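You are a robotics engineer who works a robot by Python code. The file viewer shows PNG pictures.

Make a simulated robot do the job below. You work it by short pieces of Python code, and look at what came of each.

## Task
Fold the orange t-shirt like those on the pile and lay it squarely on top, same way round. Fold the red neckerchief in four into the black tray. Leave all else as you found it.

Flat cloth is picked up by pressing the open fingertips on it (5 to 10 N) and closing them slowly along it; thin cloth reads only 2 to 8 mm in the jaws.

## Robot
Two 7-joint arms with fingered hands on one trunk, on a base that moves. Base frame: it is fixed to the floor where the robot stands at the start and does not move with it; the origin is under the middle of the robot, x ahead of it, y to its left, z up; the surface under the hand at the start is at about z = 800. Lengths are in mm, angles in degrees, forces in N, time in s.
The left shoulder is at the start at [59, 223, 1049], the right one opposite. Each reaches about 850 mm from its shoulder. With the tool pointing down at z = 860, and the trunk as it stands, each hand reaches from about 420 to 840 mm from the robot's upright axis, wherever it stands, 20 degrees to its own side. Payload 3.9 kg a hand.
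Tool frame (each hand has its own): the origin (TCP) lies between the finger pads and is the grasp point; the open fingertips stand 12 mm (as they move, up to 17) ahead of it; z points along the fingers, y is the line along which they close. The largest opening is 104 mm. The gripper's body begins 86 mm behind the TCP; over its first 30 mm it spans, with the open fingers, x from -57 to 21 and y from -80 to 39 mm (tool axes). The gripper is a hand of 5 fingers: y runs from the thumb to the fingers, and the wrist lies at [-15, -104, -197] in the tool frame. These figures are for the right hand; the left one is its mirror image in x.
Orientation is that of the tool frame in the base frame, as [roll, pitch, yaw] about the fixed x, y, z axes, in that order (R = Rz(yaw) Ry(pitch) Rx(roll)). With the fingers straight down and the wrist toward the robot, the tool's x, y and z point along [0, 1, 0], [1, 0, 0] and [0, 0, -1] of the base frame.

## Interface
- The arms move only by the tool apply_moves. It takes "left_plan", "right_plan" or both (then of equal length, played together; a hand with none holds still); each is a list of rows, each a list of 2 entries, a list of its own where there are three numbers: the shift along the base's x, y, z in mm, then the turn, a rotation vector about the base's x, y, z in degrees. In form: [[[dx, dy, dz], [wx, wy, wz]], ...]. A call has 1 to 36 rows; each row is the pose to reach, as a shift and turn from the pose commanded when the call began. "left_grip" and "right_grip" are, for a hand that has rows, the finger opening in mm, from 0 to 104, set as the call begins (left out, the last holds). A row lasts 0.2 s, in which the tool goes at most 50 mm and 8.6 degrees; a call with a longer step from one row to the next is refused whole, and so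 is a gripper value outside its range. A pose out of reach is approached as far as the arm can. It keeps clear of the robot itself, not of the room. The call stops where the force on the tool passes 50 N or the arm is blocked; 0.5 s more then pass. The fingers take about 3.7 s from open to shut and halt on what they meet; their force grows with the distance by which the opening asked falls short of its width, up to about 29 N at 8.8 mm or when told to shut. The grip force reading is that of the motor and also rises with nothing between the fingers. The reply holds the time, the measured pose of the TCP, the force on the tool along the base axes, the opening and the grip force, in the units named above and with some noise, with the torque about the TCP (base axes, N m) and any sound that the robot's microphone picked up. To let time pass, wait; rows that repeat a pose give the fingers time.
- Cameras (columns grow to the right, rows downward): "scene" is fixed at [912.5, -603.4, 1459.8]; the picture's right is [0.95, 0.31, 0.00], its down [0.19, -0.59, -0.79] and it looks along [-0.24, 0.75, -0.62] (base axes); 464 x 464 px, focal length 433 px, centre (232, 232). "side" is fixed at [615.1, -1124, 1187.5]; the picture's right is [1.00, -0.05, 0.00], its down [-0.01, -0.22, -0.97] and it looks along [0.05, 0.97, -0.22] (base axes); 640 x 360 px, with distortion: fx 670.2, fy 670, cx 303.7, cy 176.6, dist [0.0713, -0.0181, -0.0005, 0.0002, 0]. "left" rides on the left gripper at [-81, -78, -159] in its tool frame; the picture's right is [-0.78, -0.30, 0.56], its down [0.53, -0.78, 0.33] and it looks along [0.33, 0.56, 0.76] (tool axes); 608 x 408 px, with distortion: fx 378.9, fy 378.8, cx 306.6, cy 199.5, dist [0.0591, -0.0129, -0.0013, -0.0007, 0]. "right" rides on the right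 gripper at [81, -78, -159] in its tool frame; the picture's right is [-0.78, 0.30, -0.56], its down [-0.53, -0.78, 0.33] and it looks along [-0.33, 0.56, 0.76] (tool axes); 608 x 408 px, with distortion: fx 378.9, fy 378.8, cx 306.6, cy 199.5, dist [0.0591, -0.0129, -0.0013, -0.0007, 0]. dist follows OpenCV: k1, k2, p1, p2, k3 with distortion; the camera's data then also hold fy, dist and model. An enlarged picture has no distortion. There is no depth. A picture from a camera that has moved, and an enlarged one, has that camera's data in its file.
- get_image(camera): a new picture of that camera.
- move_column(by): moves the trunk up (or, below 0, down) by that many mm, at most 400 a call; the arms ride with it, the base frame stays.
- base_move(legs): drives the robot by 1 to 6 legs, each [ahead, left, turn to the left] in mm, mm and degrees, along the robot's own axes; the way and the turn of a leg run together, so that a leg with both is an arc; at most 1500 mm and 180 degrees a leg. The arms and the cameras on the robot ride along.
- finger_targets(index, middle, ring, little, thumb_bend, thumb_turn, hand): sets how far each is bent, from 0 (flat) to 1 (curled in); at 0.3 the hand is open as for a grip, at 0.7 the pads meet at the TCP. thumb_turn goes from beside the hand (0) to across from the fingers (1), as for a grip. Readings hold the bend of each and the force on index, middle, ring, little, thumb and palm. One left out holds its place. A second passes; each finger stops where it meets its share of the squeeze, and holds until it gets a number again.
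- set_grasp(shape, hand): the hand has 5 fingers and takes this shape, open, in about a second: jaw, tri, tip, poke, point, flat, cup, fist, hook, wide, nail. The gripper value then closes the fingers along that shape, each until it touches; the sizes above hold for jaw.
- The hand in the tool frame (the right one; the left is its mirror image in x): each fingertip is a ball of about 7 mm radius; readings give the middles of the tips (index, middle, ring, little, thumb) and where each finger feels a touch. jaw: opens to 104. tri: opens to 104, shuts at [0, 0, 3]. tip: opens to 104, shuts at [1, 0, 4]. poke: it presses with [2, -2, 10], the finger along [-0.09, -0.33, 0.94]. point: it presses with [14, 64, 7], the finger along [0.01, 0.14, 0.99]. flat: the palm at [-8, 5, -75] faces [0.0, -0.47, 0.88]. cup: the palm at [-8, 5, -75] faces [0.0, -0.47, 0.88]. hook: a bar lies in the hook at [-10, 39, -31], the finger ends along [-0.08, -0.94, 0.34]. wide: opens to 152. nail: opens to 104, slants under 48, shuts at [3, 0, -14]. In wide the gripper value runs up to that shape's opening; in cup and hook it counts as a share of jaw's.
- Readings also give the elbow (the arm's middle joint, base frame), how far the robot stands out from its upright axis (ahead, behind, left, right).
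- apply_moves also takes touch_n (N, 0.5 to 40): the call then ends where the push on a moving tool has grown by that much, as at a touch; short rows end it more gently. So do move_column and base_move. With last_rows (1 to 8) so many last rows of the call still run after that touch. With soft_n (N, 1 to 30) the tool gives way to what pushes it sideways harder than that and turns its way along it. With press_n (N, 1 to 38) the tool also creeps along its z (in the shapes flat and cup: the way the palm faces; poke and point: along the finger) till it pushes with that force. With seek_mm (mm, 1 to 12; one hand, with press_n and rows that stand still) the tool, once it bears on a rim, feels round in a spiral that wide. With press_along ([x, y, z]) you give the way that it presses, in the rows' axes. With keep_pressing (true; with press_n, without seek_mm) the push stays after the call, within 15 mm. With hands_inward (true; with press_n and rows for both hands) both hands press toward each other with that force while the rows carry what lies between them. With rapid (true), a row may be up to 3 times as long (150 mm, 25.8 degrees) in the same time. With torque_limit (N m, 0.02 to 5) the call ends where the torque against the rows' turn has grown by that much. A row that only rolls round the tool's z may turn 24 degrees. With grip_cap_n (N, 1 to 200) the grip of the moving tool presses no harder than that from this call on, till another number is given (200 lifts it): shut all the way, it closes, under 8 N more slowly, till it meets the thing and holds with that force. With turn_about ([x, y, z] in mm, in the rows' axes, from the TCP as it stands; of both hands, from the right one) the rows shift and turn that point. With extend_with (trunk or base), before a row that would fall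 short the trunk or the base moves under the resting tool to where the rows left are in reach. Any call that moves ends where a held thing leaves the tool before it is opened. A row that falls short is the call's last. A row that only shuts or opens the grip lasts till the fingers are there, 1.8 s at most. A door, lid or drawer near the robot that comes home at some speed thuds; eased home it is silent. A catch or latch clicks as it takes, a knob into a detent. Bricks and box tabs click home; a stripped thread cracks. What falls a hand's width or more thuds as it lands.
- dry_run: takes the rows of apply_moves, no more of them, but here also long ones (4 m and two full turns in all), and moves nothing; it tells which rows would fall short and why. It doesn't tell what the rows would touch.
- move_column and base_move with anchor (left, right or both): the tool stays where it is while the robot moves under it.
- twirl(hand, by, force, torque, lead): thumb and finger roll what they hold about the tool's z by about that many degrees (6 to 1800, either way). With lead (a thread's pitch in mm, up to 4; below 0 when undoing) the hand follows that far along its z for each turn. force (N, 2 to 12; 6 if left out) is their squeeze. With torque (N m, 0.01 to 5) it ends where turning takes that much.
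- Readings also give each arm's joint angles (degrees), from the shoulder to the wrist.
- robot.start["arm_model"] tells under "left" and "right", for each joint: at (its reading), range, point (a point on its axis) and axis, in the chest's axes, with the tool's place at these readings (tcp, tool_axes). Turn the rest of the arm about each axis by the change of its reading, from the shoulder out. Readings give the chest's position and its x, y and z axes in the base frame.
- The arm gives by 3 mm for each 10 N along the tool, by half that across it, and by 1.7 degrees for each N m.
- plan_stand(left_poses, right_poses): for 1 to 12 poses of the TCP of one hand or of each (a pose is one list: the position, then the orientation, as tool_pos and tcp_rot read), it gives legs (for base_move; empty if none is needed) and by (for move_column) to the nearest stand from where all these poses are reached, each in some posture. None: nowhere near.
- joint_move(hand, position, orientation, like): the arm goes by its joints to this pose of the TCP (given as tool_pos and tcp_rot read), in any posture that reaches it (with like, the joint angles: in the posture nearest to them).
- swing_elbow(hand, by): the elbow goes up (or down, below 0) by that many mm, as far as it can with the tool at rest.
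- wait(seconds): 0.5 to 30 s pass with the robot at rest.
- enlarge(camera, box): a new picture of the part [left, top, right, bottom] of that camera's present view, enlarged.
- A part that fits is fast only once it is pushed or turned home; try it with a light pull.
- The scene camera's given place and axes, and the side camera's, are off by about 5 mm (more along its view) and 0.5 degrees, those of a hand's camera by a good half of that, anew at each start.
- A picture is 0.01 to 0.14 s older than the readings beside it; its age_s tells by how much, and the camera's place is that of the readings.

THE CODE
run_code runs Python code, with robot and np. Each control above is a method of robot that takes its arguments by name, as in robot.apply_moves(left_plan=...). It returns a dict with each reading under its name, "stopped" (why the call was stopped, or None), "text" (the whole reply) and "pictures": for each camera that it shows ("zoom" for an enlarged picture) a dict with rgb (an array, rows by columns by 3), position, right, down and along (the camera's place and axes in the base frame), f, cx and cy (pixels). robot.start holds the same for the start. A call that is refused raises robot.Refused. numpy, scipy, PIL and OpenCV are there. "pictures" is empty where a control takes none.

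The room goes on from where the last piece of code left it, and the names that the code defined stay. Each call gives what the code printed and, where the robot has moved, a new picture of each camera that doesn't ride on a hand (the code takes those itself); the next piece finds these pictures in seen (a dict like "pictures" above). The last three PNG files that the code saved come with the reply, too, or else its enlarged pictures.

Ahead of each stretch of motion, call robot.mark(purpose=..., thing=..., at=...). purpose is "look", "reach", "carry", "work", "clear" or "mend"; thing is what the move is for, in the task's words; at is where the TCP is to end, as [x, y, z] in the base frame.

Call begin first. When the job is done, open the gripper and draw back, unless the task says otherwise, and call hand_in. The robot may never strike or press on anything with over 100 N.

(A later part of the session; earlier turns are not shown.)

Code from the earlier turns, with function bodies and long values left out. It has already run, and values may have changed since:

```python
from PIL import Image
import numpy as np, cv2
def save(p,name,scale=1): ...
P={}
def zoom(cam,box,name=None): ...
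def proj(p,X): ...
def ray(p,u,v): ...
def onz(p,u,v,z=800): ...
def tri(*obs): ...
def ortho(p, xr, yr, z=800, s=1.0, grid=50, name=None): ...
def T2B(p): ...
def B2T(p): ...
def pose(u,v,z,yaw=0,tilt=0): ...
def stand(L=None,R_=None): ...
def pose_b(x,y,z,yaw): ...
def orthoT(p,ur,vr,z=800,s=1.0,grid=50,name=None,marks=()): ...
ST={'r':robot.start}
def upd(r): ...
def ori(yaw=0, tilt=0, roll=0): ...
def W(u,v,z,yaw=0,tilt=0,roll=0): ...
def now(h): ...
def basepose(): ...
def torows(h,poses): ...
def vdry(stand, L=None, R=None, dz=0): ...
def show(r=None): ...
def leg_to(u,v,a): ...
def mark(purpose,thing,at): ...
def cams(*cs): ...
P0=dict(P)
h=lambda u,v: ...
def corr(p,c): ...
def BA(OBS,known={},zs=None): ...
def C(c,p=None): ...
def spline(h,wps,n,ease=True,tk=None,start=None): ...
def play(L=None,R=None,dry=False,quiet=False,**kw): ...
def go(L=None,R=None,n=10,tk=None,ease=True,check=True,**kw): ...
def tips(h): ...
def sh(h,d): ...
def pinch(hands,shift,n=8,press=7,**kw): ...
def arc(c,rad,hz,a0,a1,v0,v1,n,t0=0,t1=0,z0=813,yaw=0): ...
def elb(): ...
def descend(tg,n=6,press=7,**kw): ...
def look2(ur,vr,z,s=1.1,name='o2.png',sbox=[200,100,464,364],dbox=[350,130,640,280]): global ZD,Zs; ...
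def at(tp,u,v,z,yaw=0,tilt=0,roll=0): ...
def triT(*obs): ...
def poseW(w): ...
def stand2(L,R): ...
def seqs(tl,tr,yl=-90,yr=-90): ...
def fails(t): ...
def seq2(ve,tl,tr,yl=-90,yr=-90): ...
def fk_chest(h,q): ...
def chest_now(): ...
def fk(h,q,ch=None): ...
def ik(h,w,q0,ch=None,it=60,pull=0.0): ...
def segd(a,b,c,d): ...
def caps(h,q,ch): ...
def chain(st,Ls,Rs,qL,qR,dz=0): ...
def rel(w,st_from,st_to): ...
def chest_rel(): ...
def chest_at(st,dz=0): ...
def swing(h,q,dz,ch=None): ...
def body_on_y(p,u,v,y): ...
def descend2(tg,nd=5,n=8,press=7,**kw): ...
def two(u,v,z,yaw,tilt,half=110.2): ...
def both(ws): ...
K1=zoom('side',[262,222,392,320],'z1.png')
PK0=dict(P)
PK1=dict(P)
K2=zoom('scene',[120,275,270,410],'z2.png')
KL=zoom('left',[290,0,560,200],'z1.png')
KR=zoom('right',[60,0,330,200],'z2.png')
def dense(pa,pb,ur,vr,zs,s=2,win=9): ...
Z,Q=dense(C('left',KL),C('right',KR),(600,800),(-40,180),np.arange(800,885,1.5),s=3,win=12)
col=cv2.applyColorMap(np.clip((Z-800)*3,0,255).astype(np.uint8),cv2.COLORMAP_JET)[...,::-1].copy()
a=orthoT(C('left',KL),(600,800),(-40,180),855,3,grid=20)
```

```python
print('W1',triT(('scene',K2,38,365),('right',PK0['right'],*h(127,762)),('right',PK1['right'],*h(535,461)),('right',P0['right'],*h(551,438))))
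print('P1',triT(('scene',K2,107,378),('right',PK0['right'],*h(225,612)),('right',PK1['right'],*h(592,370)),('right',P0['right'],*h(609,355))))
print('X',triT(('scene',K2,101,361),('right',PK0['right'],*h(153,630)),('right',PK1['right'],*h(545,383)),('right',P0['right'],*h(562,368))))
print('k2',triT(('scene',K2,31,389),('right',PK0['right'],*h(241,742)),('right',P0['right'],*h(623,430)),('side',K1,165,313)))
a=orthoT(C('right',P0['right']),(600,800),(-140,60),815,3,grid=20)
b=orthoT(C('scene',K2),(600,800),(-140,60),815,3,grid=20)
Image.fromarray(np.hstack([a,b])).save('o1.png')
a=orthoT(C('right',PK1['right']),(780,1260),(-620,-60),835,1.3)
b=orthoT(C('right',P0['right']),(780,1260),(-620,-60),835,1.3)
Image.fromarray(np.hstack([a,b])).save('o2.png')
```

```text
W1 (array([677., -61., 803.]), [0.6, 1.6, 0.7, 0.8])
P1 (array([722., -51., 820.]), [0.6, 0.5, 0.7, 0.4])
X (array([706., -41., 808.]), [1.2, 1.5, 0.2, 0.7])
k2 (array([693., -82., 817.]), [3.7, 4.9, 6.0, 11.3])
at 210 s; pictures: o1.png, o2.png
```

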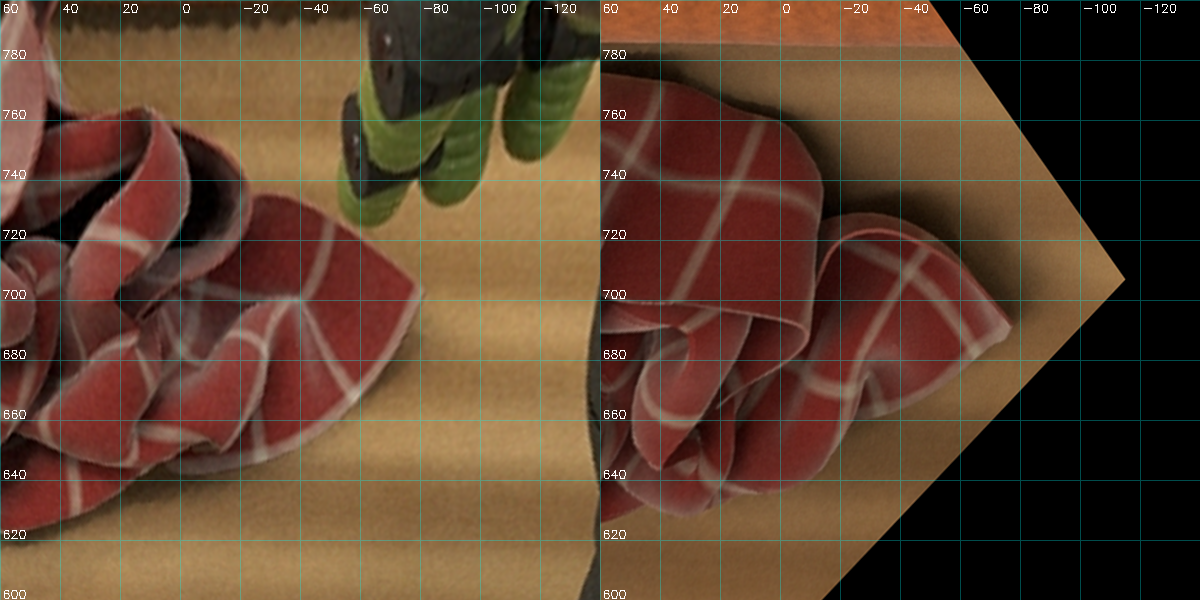

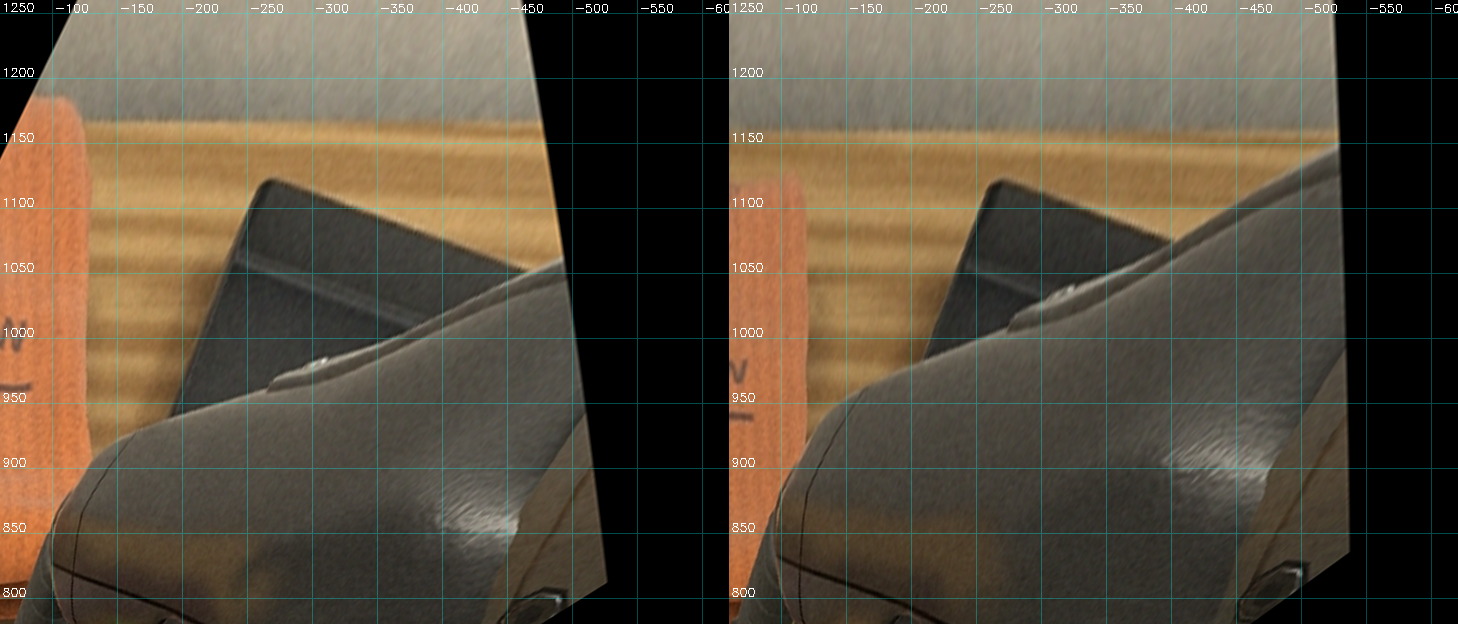

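```python
Rw=[W(680,-66,900,-35,-2),W(702.5,-67.5,848,-50,0)]
print(play(None,spline('right',Rw+[W(702.5,-67.5,811,-50,0),W(693,-56,811,-50,0),W(700,-92,835,35,0)],12),dry=True))
mark('reach','red neckerchief',[702.5,-67.5,812])
r=go(None,Rw,n=12,tk=[0.65,1],right_grip=30);elb()
cams('right')
save(P['right'],'r.png',1.5)
orthoT(C('right'),(620,800),(-140,40),812,4,grid=20,marks=tips('right'),name='o1.png');
K3=zoom('side',[262,222,392,330],'z1.png');print(tips('right').round())
```

```text
every row is in reach
t 213.0 stopped: None base [330.6  64.2  -0.1]
  left [609.  163.9 929.1] yaw/tilt/roll [-4.8 -4.9  0. ] F [ 0.  -0.4 -0.2] w 36.0 gf 0.0 ff [0.0, 0.1, 0.1, 0.0, 0.0, 0.0] q [26.6, 35.2, -60.5, 142.2, 13.0, -105.5, 65.6]
  right [703.2 -67.2 847.3] yaw/tilt/roll [-49.9  -0.1  -0.1] F [-0.4  0.1  0.1] w 29.5 gf 0.0 ff [0.1, 0.1, 0.0, 0.0, 0.0, 0.0] q [59.3, 27.3, -97.0, 110.5, 31.4, -108.2, 135.5]
elbows [ 471.  460. 1016.] [ 596. -294. 1104.] chest [ 300.   62. 1259.]
[[ 722.  -81.  844.]
 [ 709.  -91.  843.]
 [ 697. -103.  847.]
 [ 686. -113.  860.]
 [ 688.  -51.  844.]]
at 213 s; pictures: scene, side, r.png, o1.png, z1.png
```

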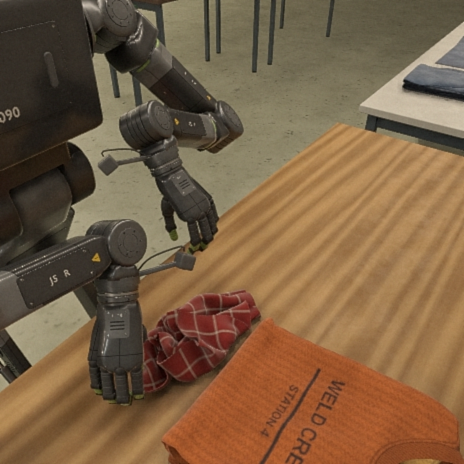

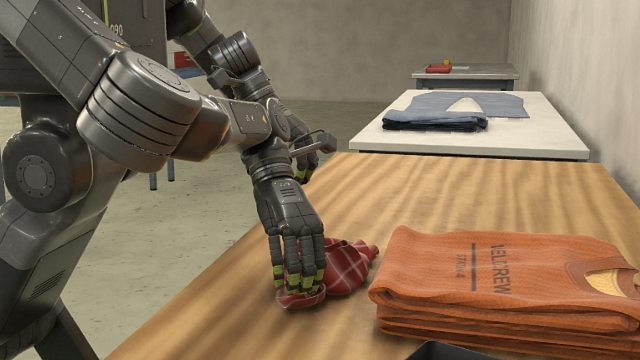

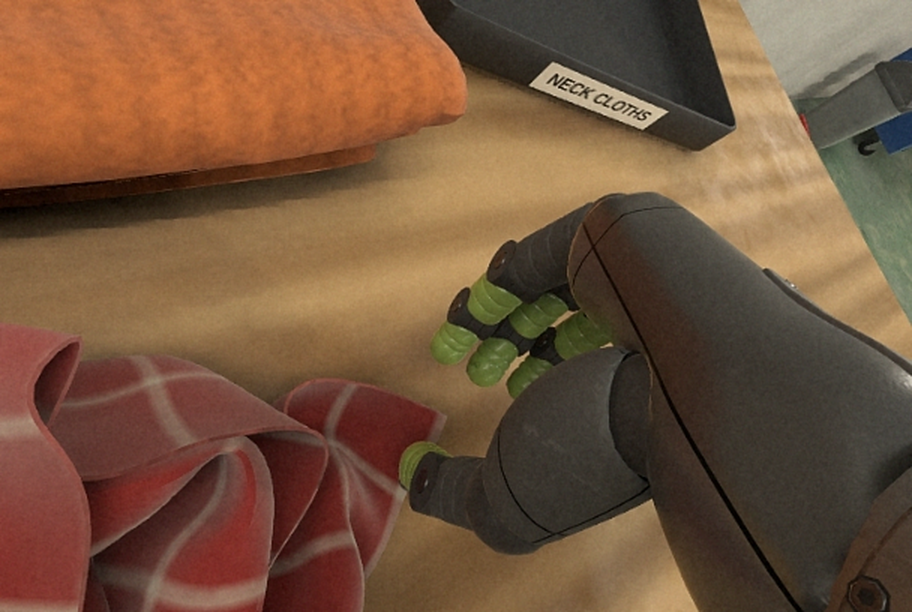

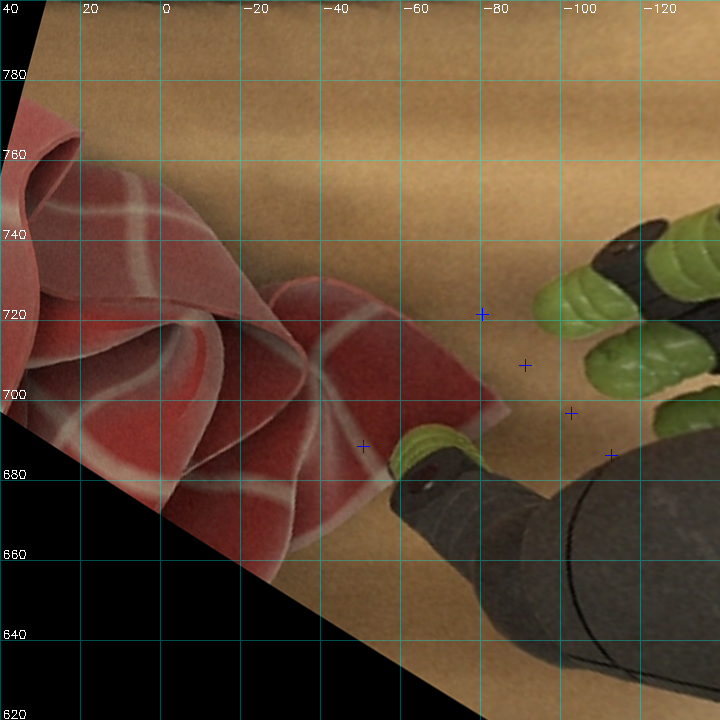

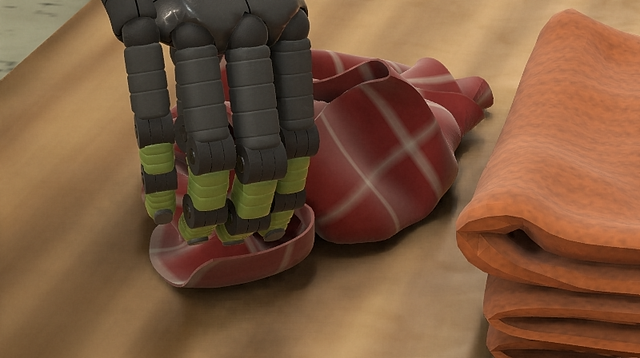

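```python
PT1=P['right']
r=descend2({'right':[W(703.5,-67,818,-50,0)]},nd=4,n=6,press=5)
r=pinch(['right'],{'right':[-7.5,9,0]},n=8,press=5)
print(r['right_fingertips'])
cams('right')
zoom('right',[170,170,400,390],'z2.png')
K3=zoom('side',[262,232,372,330],'z1.png')
```

```text
t 214.8 stopped: None base [330.6  64.1  -0.2]
  left [608.5 164.  929.2] yaw/tilt/roll [-4.8 -4.9  0. ] F [ 0.1 -0.5 -0.1] w 36.0 gf 0.0 ff [0.0, 0.1, 0.1, 0.1, 0.0, 0.1] q [26.6, 35.2, -60.5, 142.2, 13.0, -105.5, 65.6]
  right [704.3 -66.3 812.5] yaw/tilt/roll [-49.8  -0.2   0.1] F [-0.3 -0.1  7.8] w 29.8 gf 0.2 ff [0.1, 0.0, 0.0, 0.0, 0.0, 0.0] q [56.1, 26.2, -98.5, 105.6, 27.8, -104.1, 135.5]
t 217.0 stopped: None base [330.6  64.1  -0.2]
  left [608.4 164.  929.3] yaw/tilt/roll [-4.8 -4.9  0. ] F [ 0.2 -0.4 -0.1] w 36.0 gf 0.2 ff [0.0, 0.1, 0.0, 0.1, 0.0, 0.0] q [26.6, 35.2, -60.5, 142.2, 13.0, -105.5, 65.6]
  right [696.  -57.5 812.5] yaw/tilt/roll [-50.2   0.1   0.1] F [-0.6 -0.4  4. ] w 0.0 gf 29.3 ff [0.0, 1.5, 0.1, 0.0, 0.0, 0.0] q [55.2, 24.7, -98.3, 105.9, 27.5, -106.1, 136.7]
[[7.0, 2.9, 3.7], [-6.9, 1.7, 3.9], [-28.3, -0.3, 0.3], [-42.7, 2.0, -12.1], [0.6, -4.9, 2.9]]
at 217 s; pictures: scene, side, z2.png, z1.png
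```

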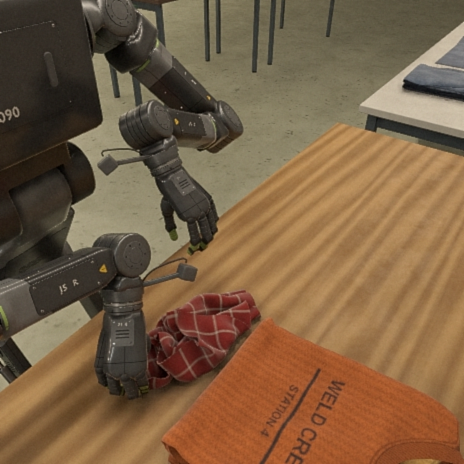

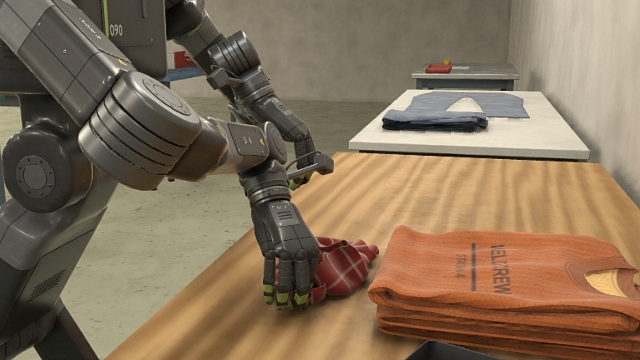

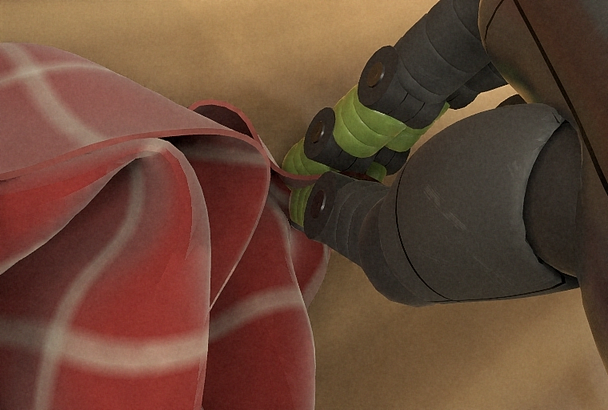

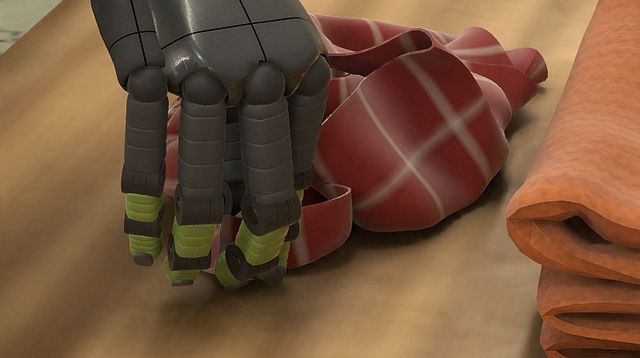

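```python
def gaps(l,r_):
    qL=ST['r']['left_joint angles'];qR=ST['r']['right_joint angles'];ch=chest_now();out=[]
    for wl,wr in zip(l,r_):
        qL,_=ik('left',wl,qL,ch);qR,_=ik('right',wr,qR,ch)
        out.append(round(min(segd(a,b,c,e)-r1-r2 for a,b,r1 in caps('left',qL,ch) for c,e,r2 in caps('right',qR,ch))))
    return out
Lw=[W(625,150,927,-6,-3),W(665,95,915,-8,0),W(682,66,900,-8,0)]
Rw=[W(697,-68,826,-15,0),W(697,-80,832,22,0),W(697,-84,834,35,0)]
tk=[0.4,0.78,1]
l=spline('left',Lw,16,tk=tk);r_=spline('right',Rw,16,tk=tk)
print(gaps(l+[W(694,66,858,-8,0)],r_+[Rw[-1]]))
print(play(l+[W(694,66,858,-8,0)],r_+[Rw[-1]],dry=True))
```

```text
[71, 72, 73, 72, 68, 66, 68, 72, 67, 56, 49, 45, 41, 38, 35, 34, 19]
every row is in reach
at 217 s; pictures: scene, side
```

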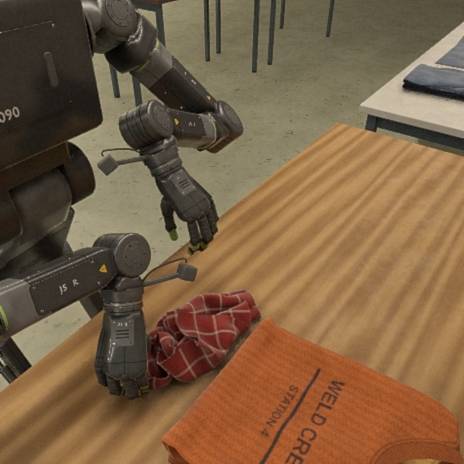

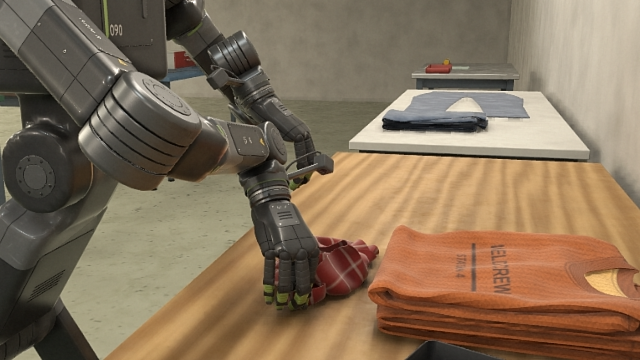

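```python
Rw=[W(697,-68,826,-12,0),W(696,-80,832,30,0),W(695,-84,834,45,0)]
mark('reach','red neckerchief',[694,66,858])
r=go(Lw,Rw,n=17,tk=tk,left_grip=30);elb()
cams('left','right')
KL=zoom('left',[220,130,490,340],'z1.png')
K1=zoom('side',[262,212,392,310],'z2.png');K2=zoom('scene',[130,260,270,400],'z3.png')
```

```text
t 221.7 stopped: None base [330.6  64.1  -0.1]
  left [681.9  65.3 899.8] yaw/tilt/roll [-8.  -0.1 -0.1] F [ 0.1 -0.3  0. ] w 28.3 gf 0.2 ff [0.0, 0.0, 0.1, 0.0, 0.0, 0.0] q [32.4, 18.8, -66.0, 120.9, 5.4, -97.3, 62.0]
  right [695.4 -84.6 832.3] yaw/tilt/roll [44.9  0.1  0. ] F [-0.2  0.2  0.3] w 0.0 gf 29.3 ff [0.0, 0.0, 0.0, 0.0, 0.0, 0.0] q [81.4, 49.5, -127.1, 115.5, 19.7, -28.7, 65.2]
elbows [514. 374. 996.] [ 560. -400. 1213.] chest [ 300.   61. 1258.]
at 222 s; pictures: scene, side, z1.png, z2.png, z3.png
```

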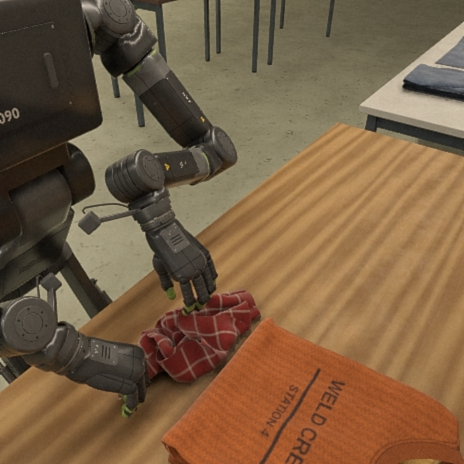

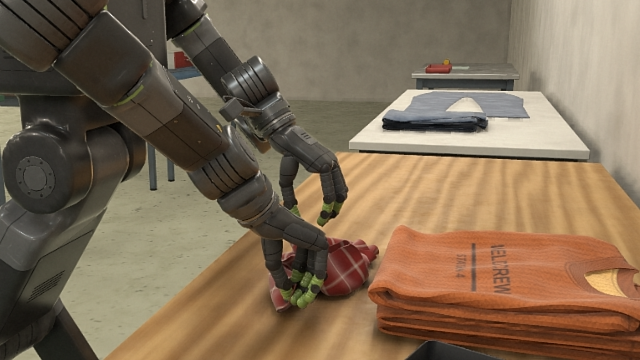

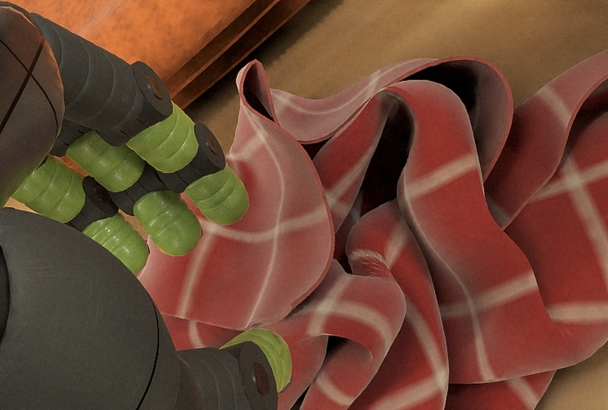

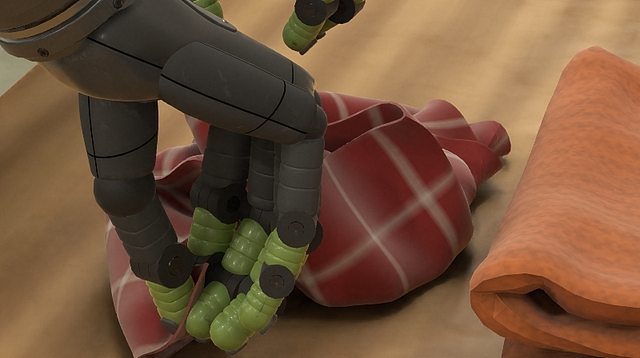

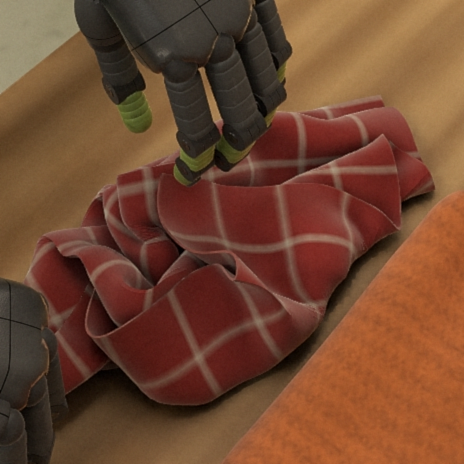

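```python
print('k3',triT(('scene',K2,162,174),('left',KL,294,306)))
print('X11',triT(('scene',K2,227,245),('left',KL,279,235)))
print('B1',triT(('scene',K2,168,229),('left',KL,326,207)))
print('A1',triT(('scene',K2,213,183),('left',KL,255,325)))
print(proj(C('left',KL),T2B([677,64,871])),proj(C('scene',K2),T2B([677,64,871])))
print(tips('left').round())
```

```text
k3 (array([677.,  65., 869.]), [0.4, 0.4])
X11 (array([717.,  69., 834.]), [0.2, 0.2])
B1 (array([700.,  43., 861.]), [0.4, 0.4])
A1 (array([690.,  89., 846.]), [1.4, 1.4])
[290.78864601 304.86654671] [160.01615123 172.28733676]
[[703.  57. 896.]
 [704.  74. 896.]
 [708.  90. 900.]
 [713. 103. 911.]
 [658.  69. 897.]]
at 222 s; pictures: none, as the robot has not moved
```

```python
r=go([W(683,64,868,-6,0)],None,n=5)
r=go([W(691,64,867,-6,0),W(696,64,864,-6,0),W(696.1,64,863.9,-6,0)],None,n=8,tk=[0.35,0.62,1],ease=False,left_grip=0)
print(r['left_fingertips'])
KL=zoom('left',[220,170,460,360],'z1.png');K2=zoom('scene',[150,270,250,370],'z3.png')
```

```text
t 223.0 stopped: None base [330.6  64.2  -0.1]
  left [682.9  64.3 868.3] yaw/tilt/roll [-6.3 -0.2  0.1] F [-0.  -0.6 -0.2] w 28.3 gf 0.1 ff [0.0, 0.1, 0.1, 0.0, 0.0, 0.0] q [30.5, 19.1, -68.2, 116.8, 2.4, -93.2, 64.6]
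  right [695.2 -84.3 832.2] yaw/tilt/roll [44.9  0.1  0.1] F [-0.3  0.1  0.1] w 0.0 gf 29.0 ff [0.0, 0.1, 0.0, 0.0, 0.0, 0.0] q [81.3, 49.4, -127.0, 115.5, 19.6, -28.7, 65.2]
t 225.0 stopped: None base [330.6  64.2  -0.1]
  left [696.6  63.7 864.1] yaw/tilt/roll [-5.8  0.4  0.1] F [ 0.  -0.4 -0.2] w 0.0 gf 29.3 ff [0.0, 0.1, 0.0, 0.0, 0.0, 0.1] q [31.0, 18.7, -67.7, 114.3, 2.2, -91.4, 64.3]
  right [695.3 -84.4 832.2] yaw/tilt/roll [44.9  0.1  0.1] F [-0.1  0.1  0.1] w 0.0 gf 29.2 ff [0.1, 0.0, 0.0, 0.1, 0.0, 0.1] q [81.3, 49.4, -127.0, 115.5, 19.6, -28.7, 65.2]
[[-6.6, 5.5, 4.9], [13.6, 1.0, 2.3], [27.6, 0.3, -0.2], [42.4, 2.1, -12.4], [-0.1, -7.3, 4.2]]
at 225 s; pictures: scene, side, z1.png, z3.png
```

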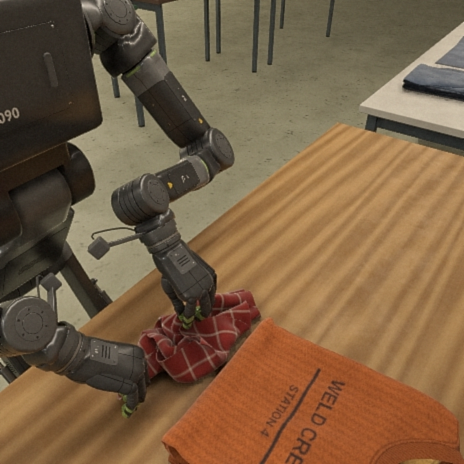

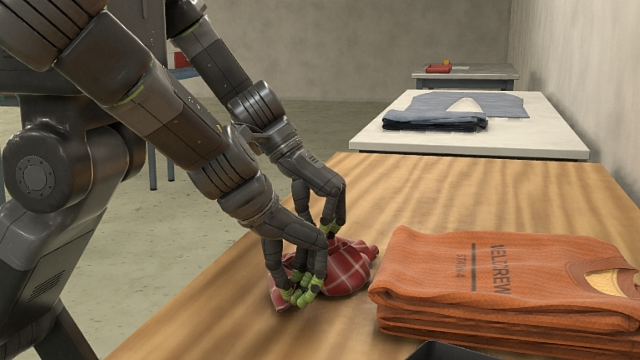

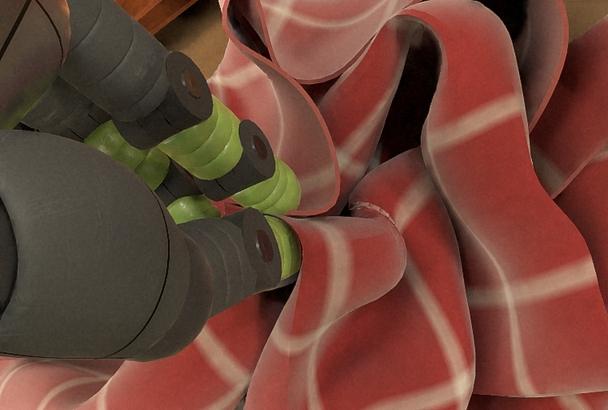

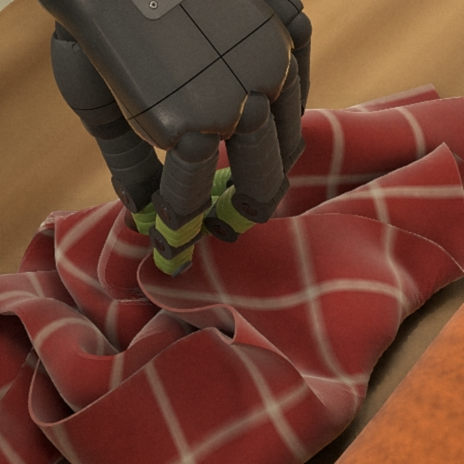

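```python
Lw=[W(700,75,920,-6,4),W(712,125,1040,-4,14),W(722,170,1170,-3,22)]
Rw=[W(698,-88,890,35,4),W(712,-110,1030,12,14),W(722,-130,1170,3,22)]
tk=[0.22,0.6,1]
l=spline('left',Lw,20,tk=tk);r_=spline('right',Rw,20,tk=tk)
print(gaps(l,r_))
mark('carry','red neckerchief',[722,170,1170])
r=go(Lw,Rw,n=20,tk=tk);elb()
cams('left','right')
save(P['left'],'l.png',1.5);save(P['right'],'r.png',1.5)
```

```text
[35, 35, 35, 36, 38, 38, 40, 44, 50, 56, 61, 67, 75, 83, 89, 95, 100, 104, 107, 109]
Traceback (most recent call last):
  File "code92", line 8, in <module>
    r=go(Lw,Rw,n=20,tk=tk);elb()
  File "code15", line 30, in go
    if 'every row is in reach' not in t: raise RuntimeError(t)
                                         ^^^^^^^^^^^^^^^^^^^^^
RuntimeError: right hand would fall short: row 13, 14, 15, 16, 17, 18, 19, 20 (row 13: joint 4 at its end (1 is at the shoulder); short by 22.0 mm and 2.0 degrees; the last pose is in reach with the trunk moved by -50.0 mm; with extend_with the robot looks for a place from which the rows are in reach)
at 225 s; pictures: scene, side
```

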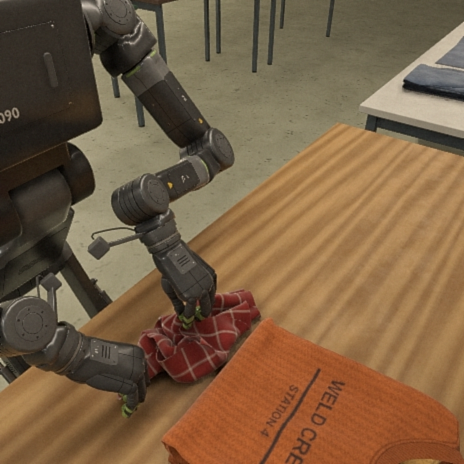

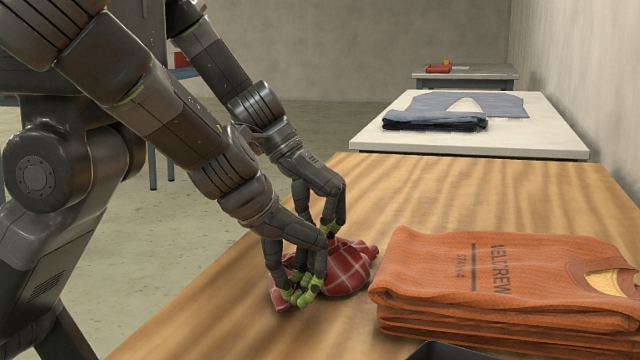

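```python
Lw=[W(702,75,920,-6,2),W(725,125,1040,-4,7),W(745,175,1170,-3,12)]
Rw=[W(700,-88,890,35,2),W(725,-110,1030,12,7),W(745,-125,1170,3,12)]
r=go(Lw,Rw,n=20,tk=tk);elb()
cams('left','right')
save(P['left'],'l.png',1.5);save(P['right'],'r.png',1.5)
```

```text
t 229.5 stopped: None base [330.6  64.2  -0.2]
  left [ 745.1  175.5 1169.9] yaw/tilt/roll [-3.2 11.7 -0.2] F [ 0.3 -1.  -0.8] w 0.0 gf 28.7 ff [0.1, 0.0, 0.0, 0.1, 0.0, 0.0] q [69.6, 32.9, -48.1, 132.9, 43.0, -113.1, 65.0]
  right [ 745.  -124.6 1170.5] yaw/tilt/roll [ 3.1 11.6 -0.1] F [-0.2  0.3  0.1] w 0.0 gf 29.1 ff [0.1, 0.0, 0.1, 0.1, 0.0, 0.1] q [119.6, 59.2, -103.2, 135.4, 61.7, -74.8, 78.5]
elbows [ 609.  451. 1172.] [ 503. -433. 1346.] chest [ 300.   61. 1259.]
at 230 s; pictures: scene, side, l.png, r.png
```

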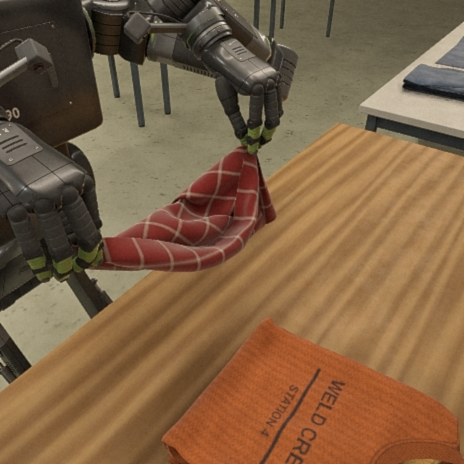

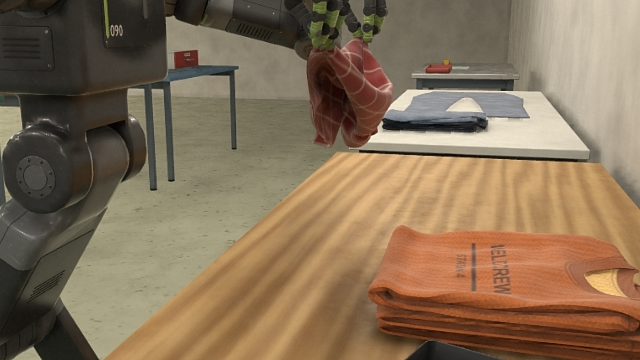

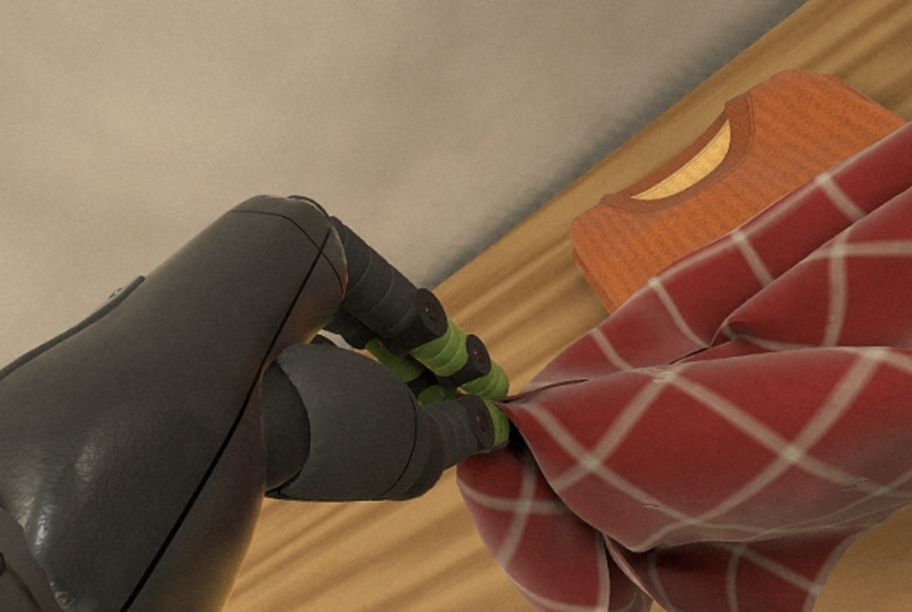

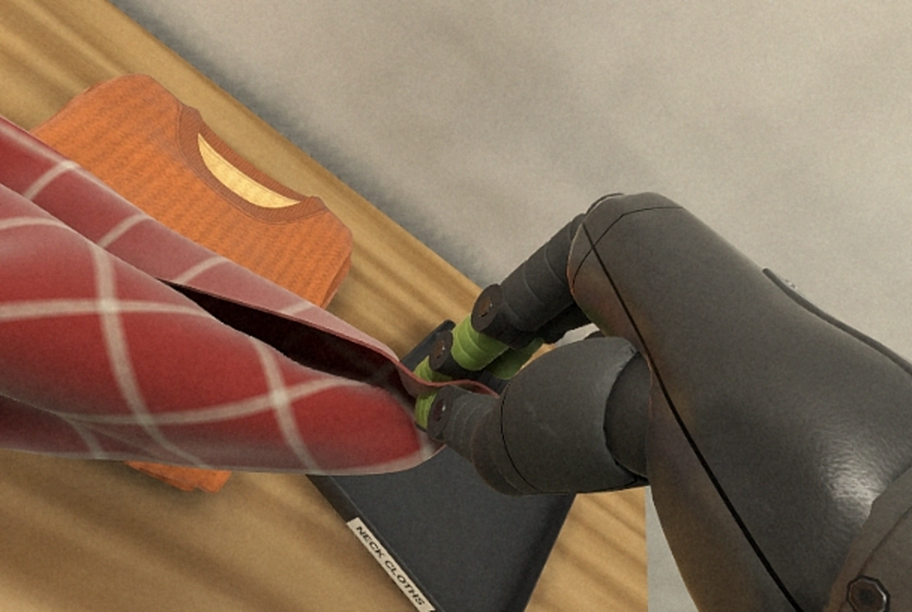

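```python
KL=zoom('left',[260,200,460,340],'z1.png');K2=zoom('scene',[80,110,290,290],'z3.png');K1=zoom('side',[270,0,430,160],'z2.png')
print(ST['r']['left_fingertips'],ST['r']['right_fingertips'])
```

```text
[[-6.9, 5.6, 4.6], [9.3, 1.9, 4.4], [27.6, 0.3, -0.2], [42.4, 2.1, -12.4], [-1.8, -6.7, 3.3]] [[7.3, 5.8, 5.4], [-8.4, -0.8, 3.4], [-28.3, -0.3, 0.3], [-42.7, 2.0, -12.1], [2.9, -3.3, 2.5]]
at 233 s; pictures: z1.png, z3.png, z2.png
```

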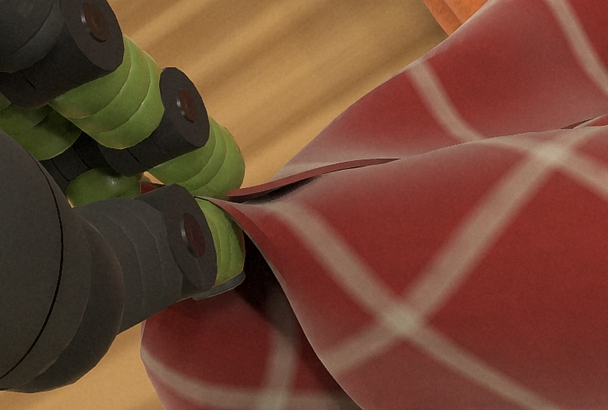

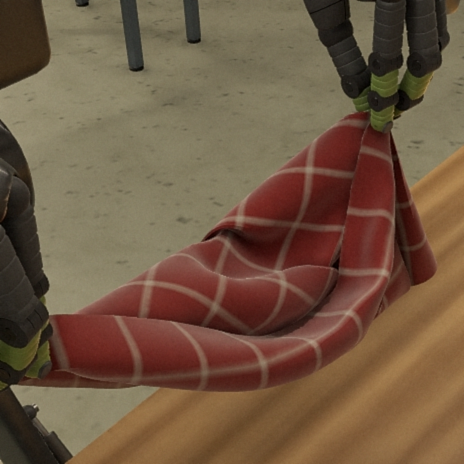

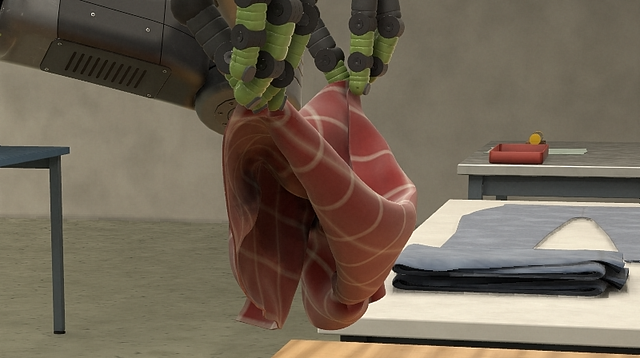

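```python
mark('mend','red neckerchief',[745,235,1170])
r=go([W(745,232,1170,-3,12)],None,n=8,grip_cap_n=8)
cams('left','right')
save(P['left'],'l.png',1.5);K2=zoom('scene',[80,90,310,290],'z3.png');K1=zoom('side',[270,0,430,200],'z2.png')
```

```text
t 235.2 stopped: None base [330.6  64.2  -0.1]
  left [ 744.9  232.  1169.5] yaw/tilt/roll [-2.7 12.1  0.1] F [ 0.3 -1.9 -0.6] w 0.0 gf 8.2 ff [0.0, 0.1, 0.0, 0.0, 0.0, 0.1] q [74.4, 49.4, -52.5, 135.5, 51.6, -100.8, 66.1]
  right [ 744.7 -124.4 1170.5] yaw/tilt/roll [ 3.1 11.6 -0.1] F [-0.1  0.9  0. ] w 0.0 gf 29.1 ff [0.0, 0.1, 0.0, 0.0, 0.0, 0.0] q [119.6, 59.2, -103.2, 135.5, 61.7, -74.8, 78.5]
at 236 s; pictures: scene, side, l.png, z3.png, z2.png
```

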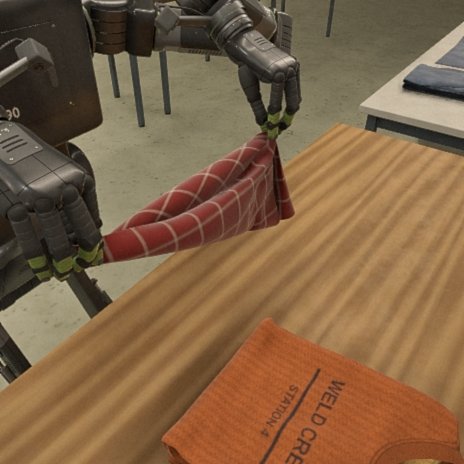

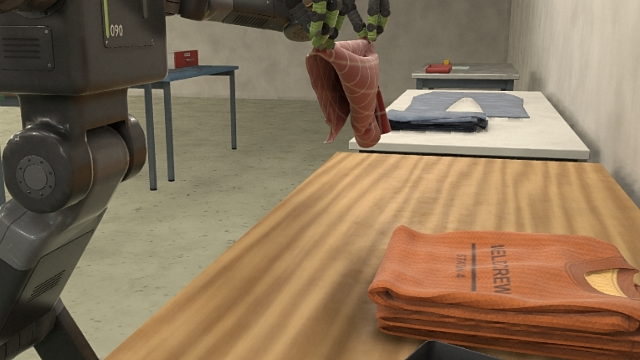

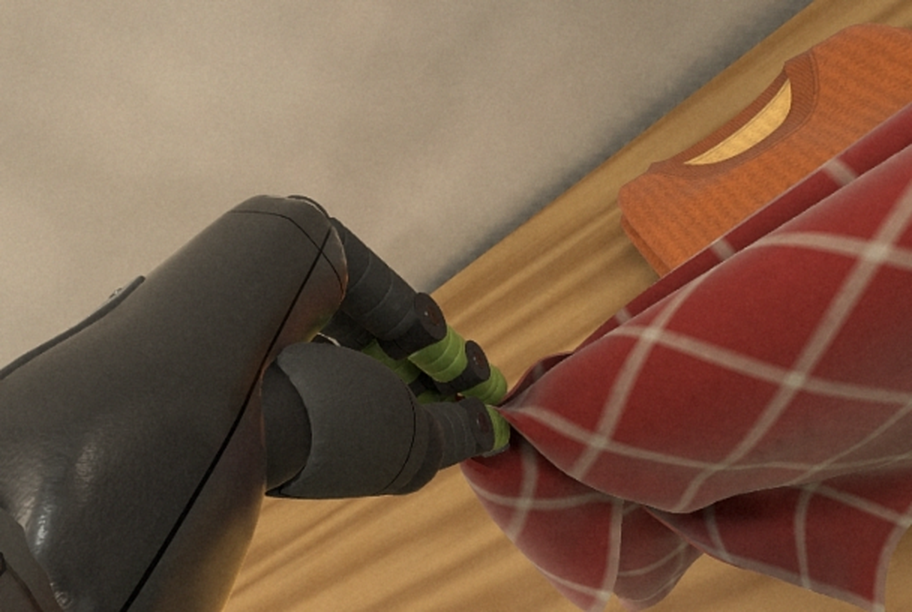

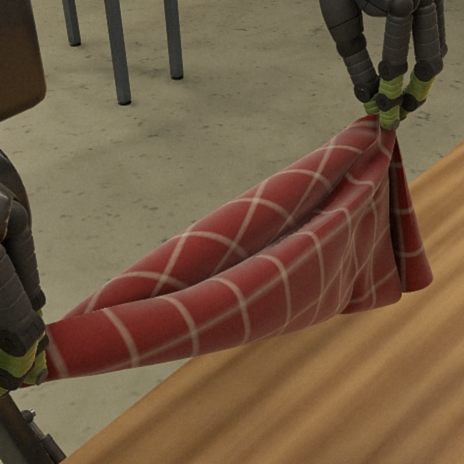

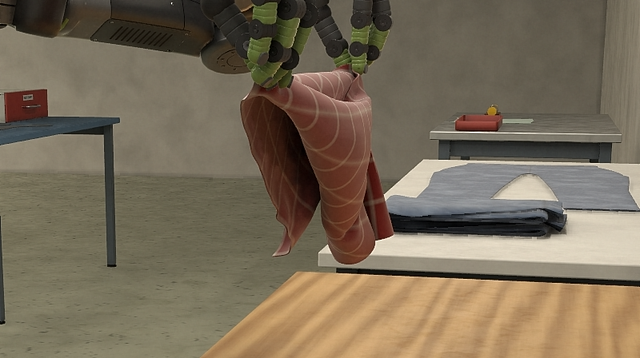

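```python
save(P['right'],'r.png',2)
K2=zoom('scene',[170,105,300,235],'z3.png');KL=zoom('left',[280,100,608,320],'z1.png')
```

```text
at 236 s; pictures: r.png, z3.png, z1.png
```

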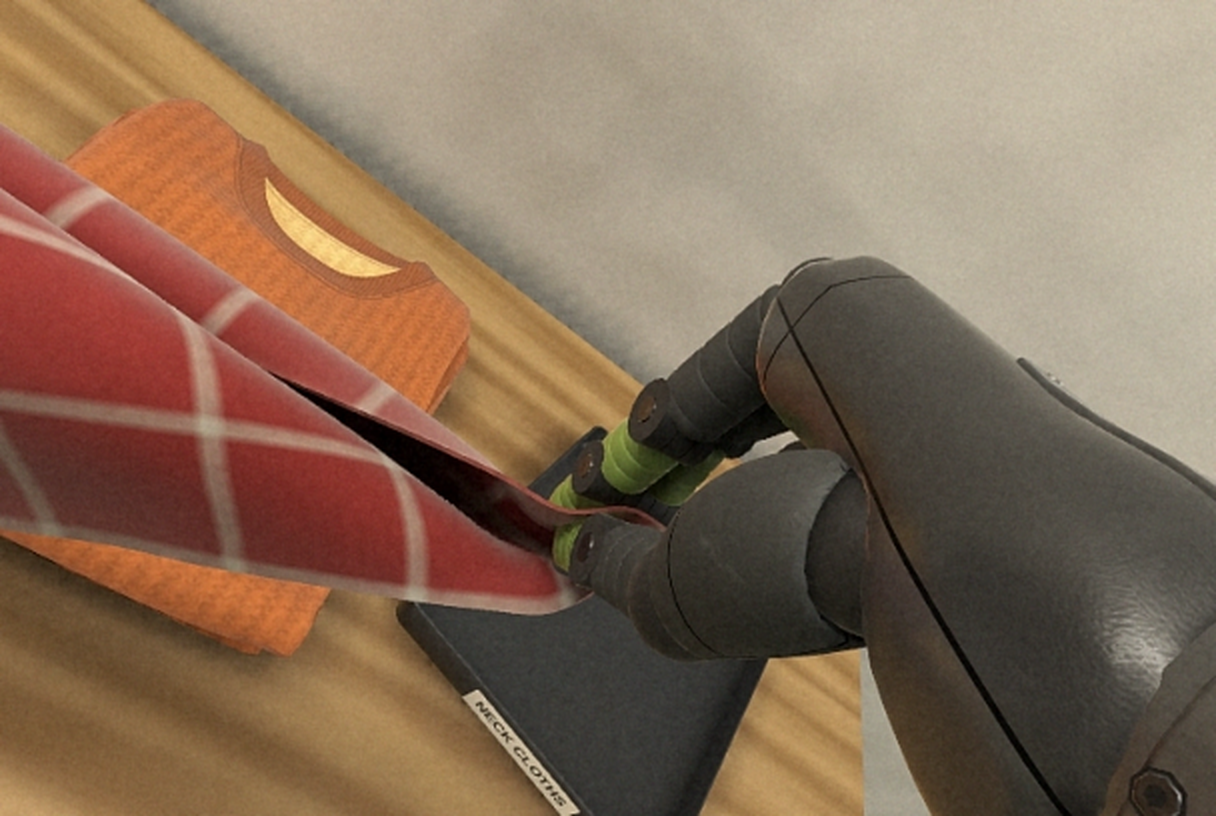

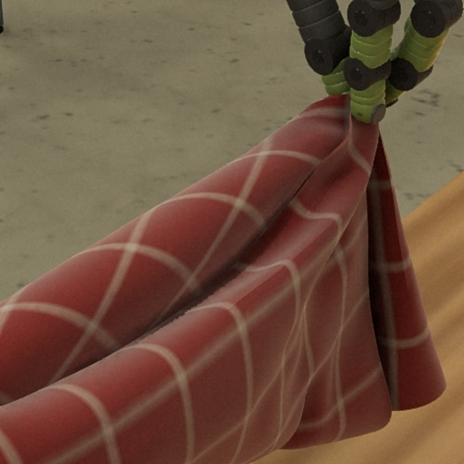

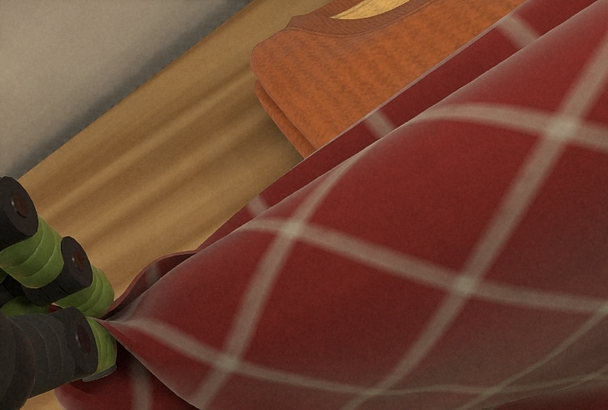

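```python
r=go([W(745,250,1170,-3,12)],None,n=7,grip_cap_n=4)
cams('left')
save(P['left'],'l.png',1.5);K2=zoom('scene',[170,95,310,235],'z3.png')
```

```text
t 237.6 stopped: None base [330.6  64.1  -0.2]
  left [ 744.5  249.2 1170.2] yaw/tilt/roll [-3.3 12.  -0.1] F [ 0.6 -4.2 -0.3] w 0.0 gf 3.9 ff [0.0, 0.1, 0.0, 0.0, 0.0, 0.0] q [73.1, 53.4, -50.5, 135.7, 53.5, -97.7, 63.5]
  right [ 744.4 -123.4 1170.7] yaw/tilt/roll [ 3.1 11.6 -0.1] F [-0.2  3.3  0.3] w 0.0 gf 29.2 ff [0.1, 0.0, 0.0, 0.0, 0.1, 0.0] q [119.6, 59.2, -103.2, 135.5, 61.7, -74.8, 78.7]
at 238 s; pictures: scene, side, l.png, z3.png
```

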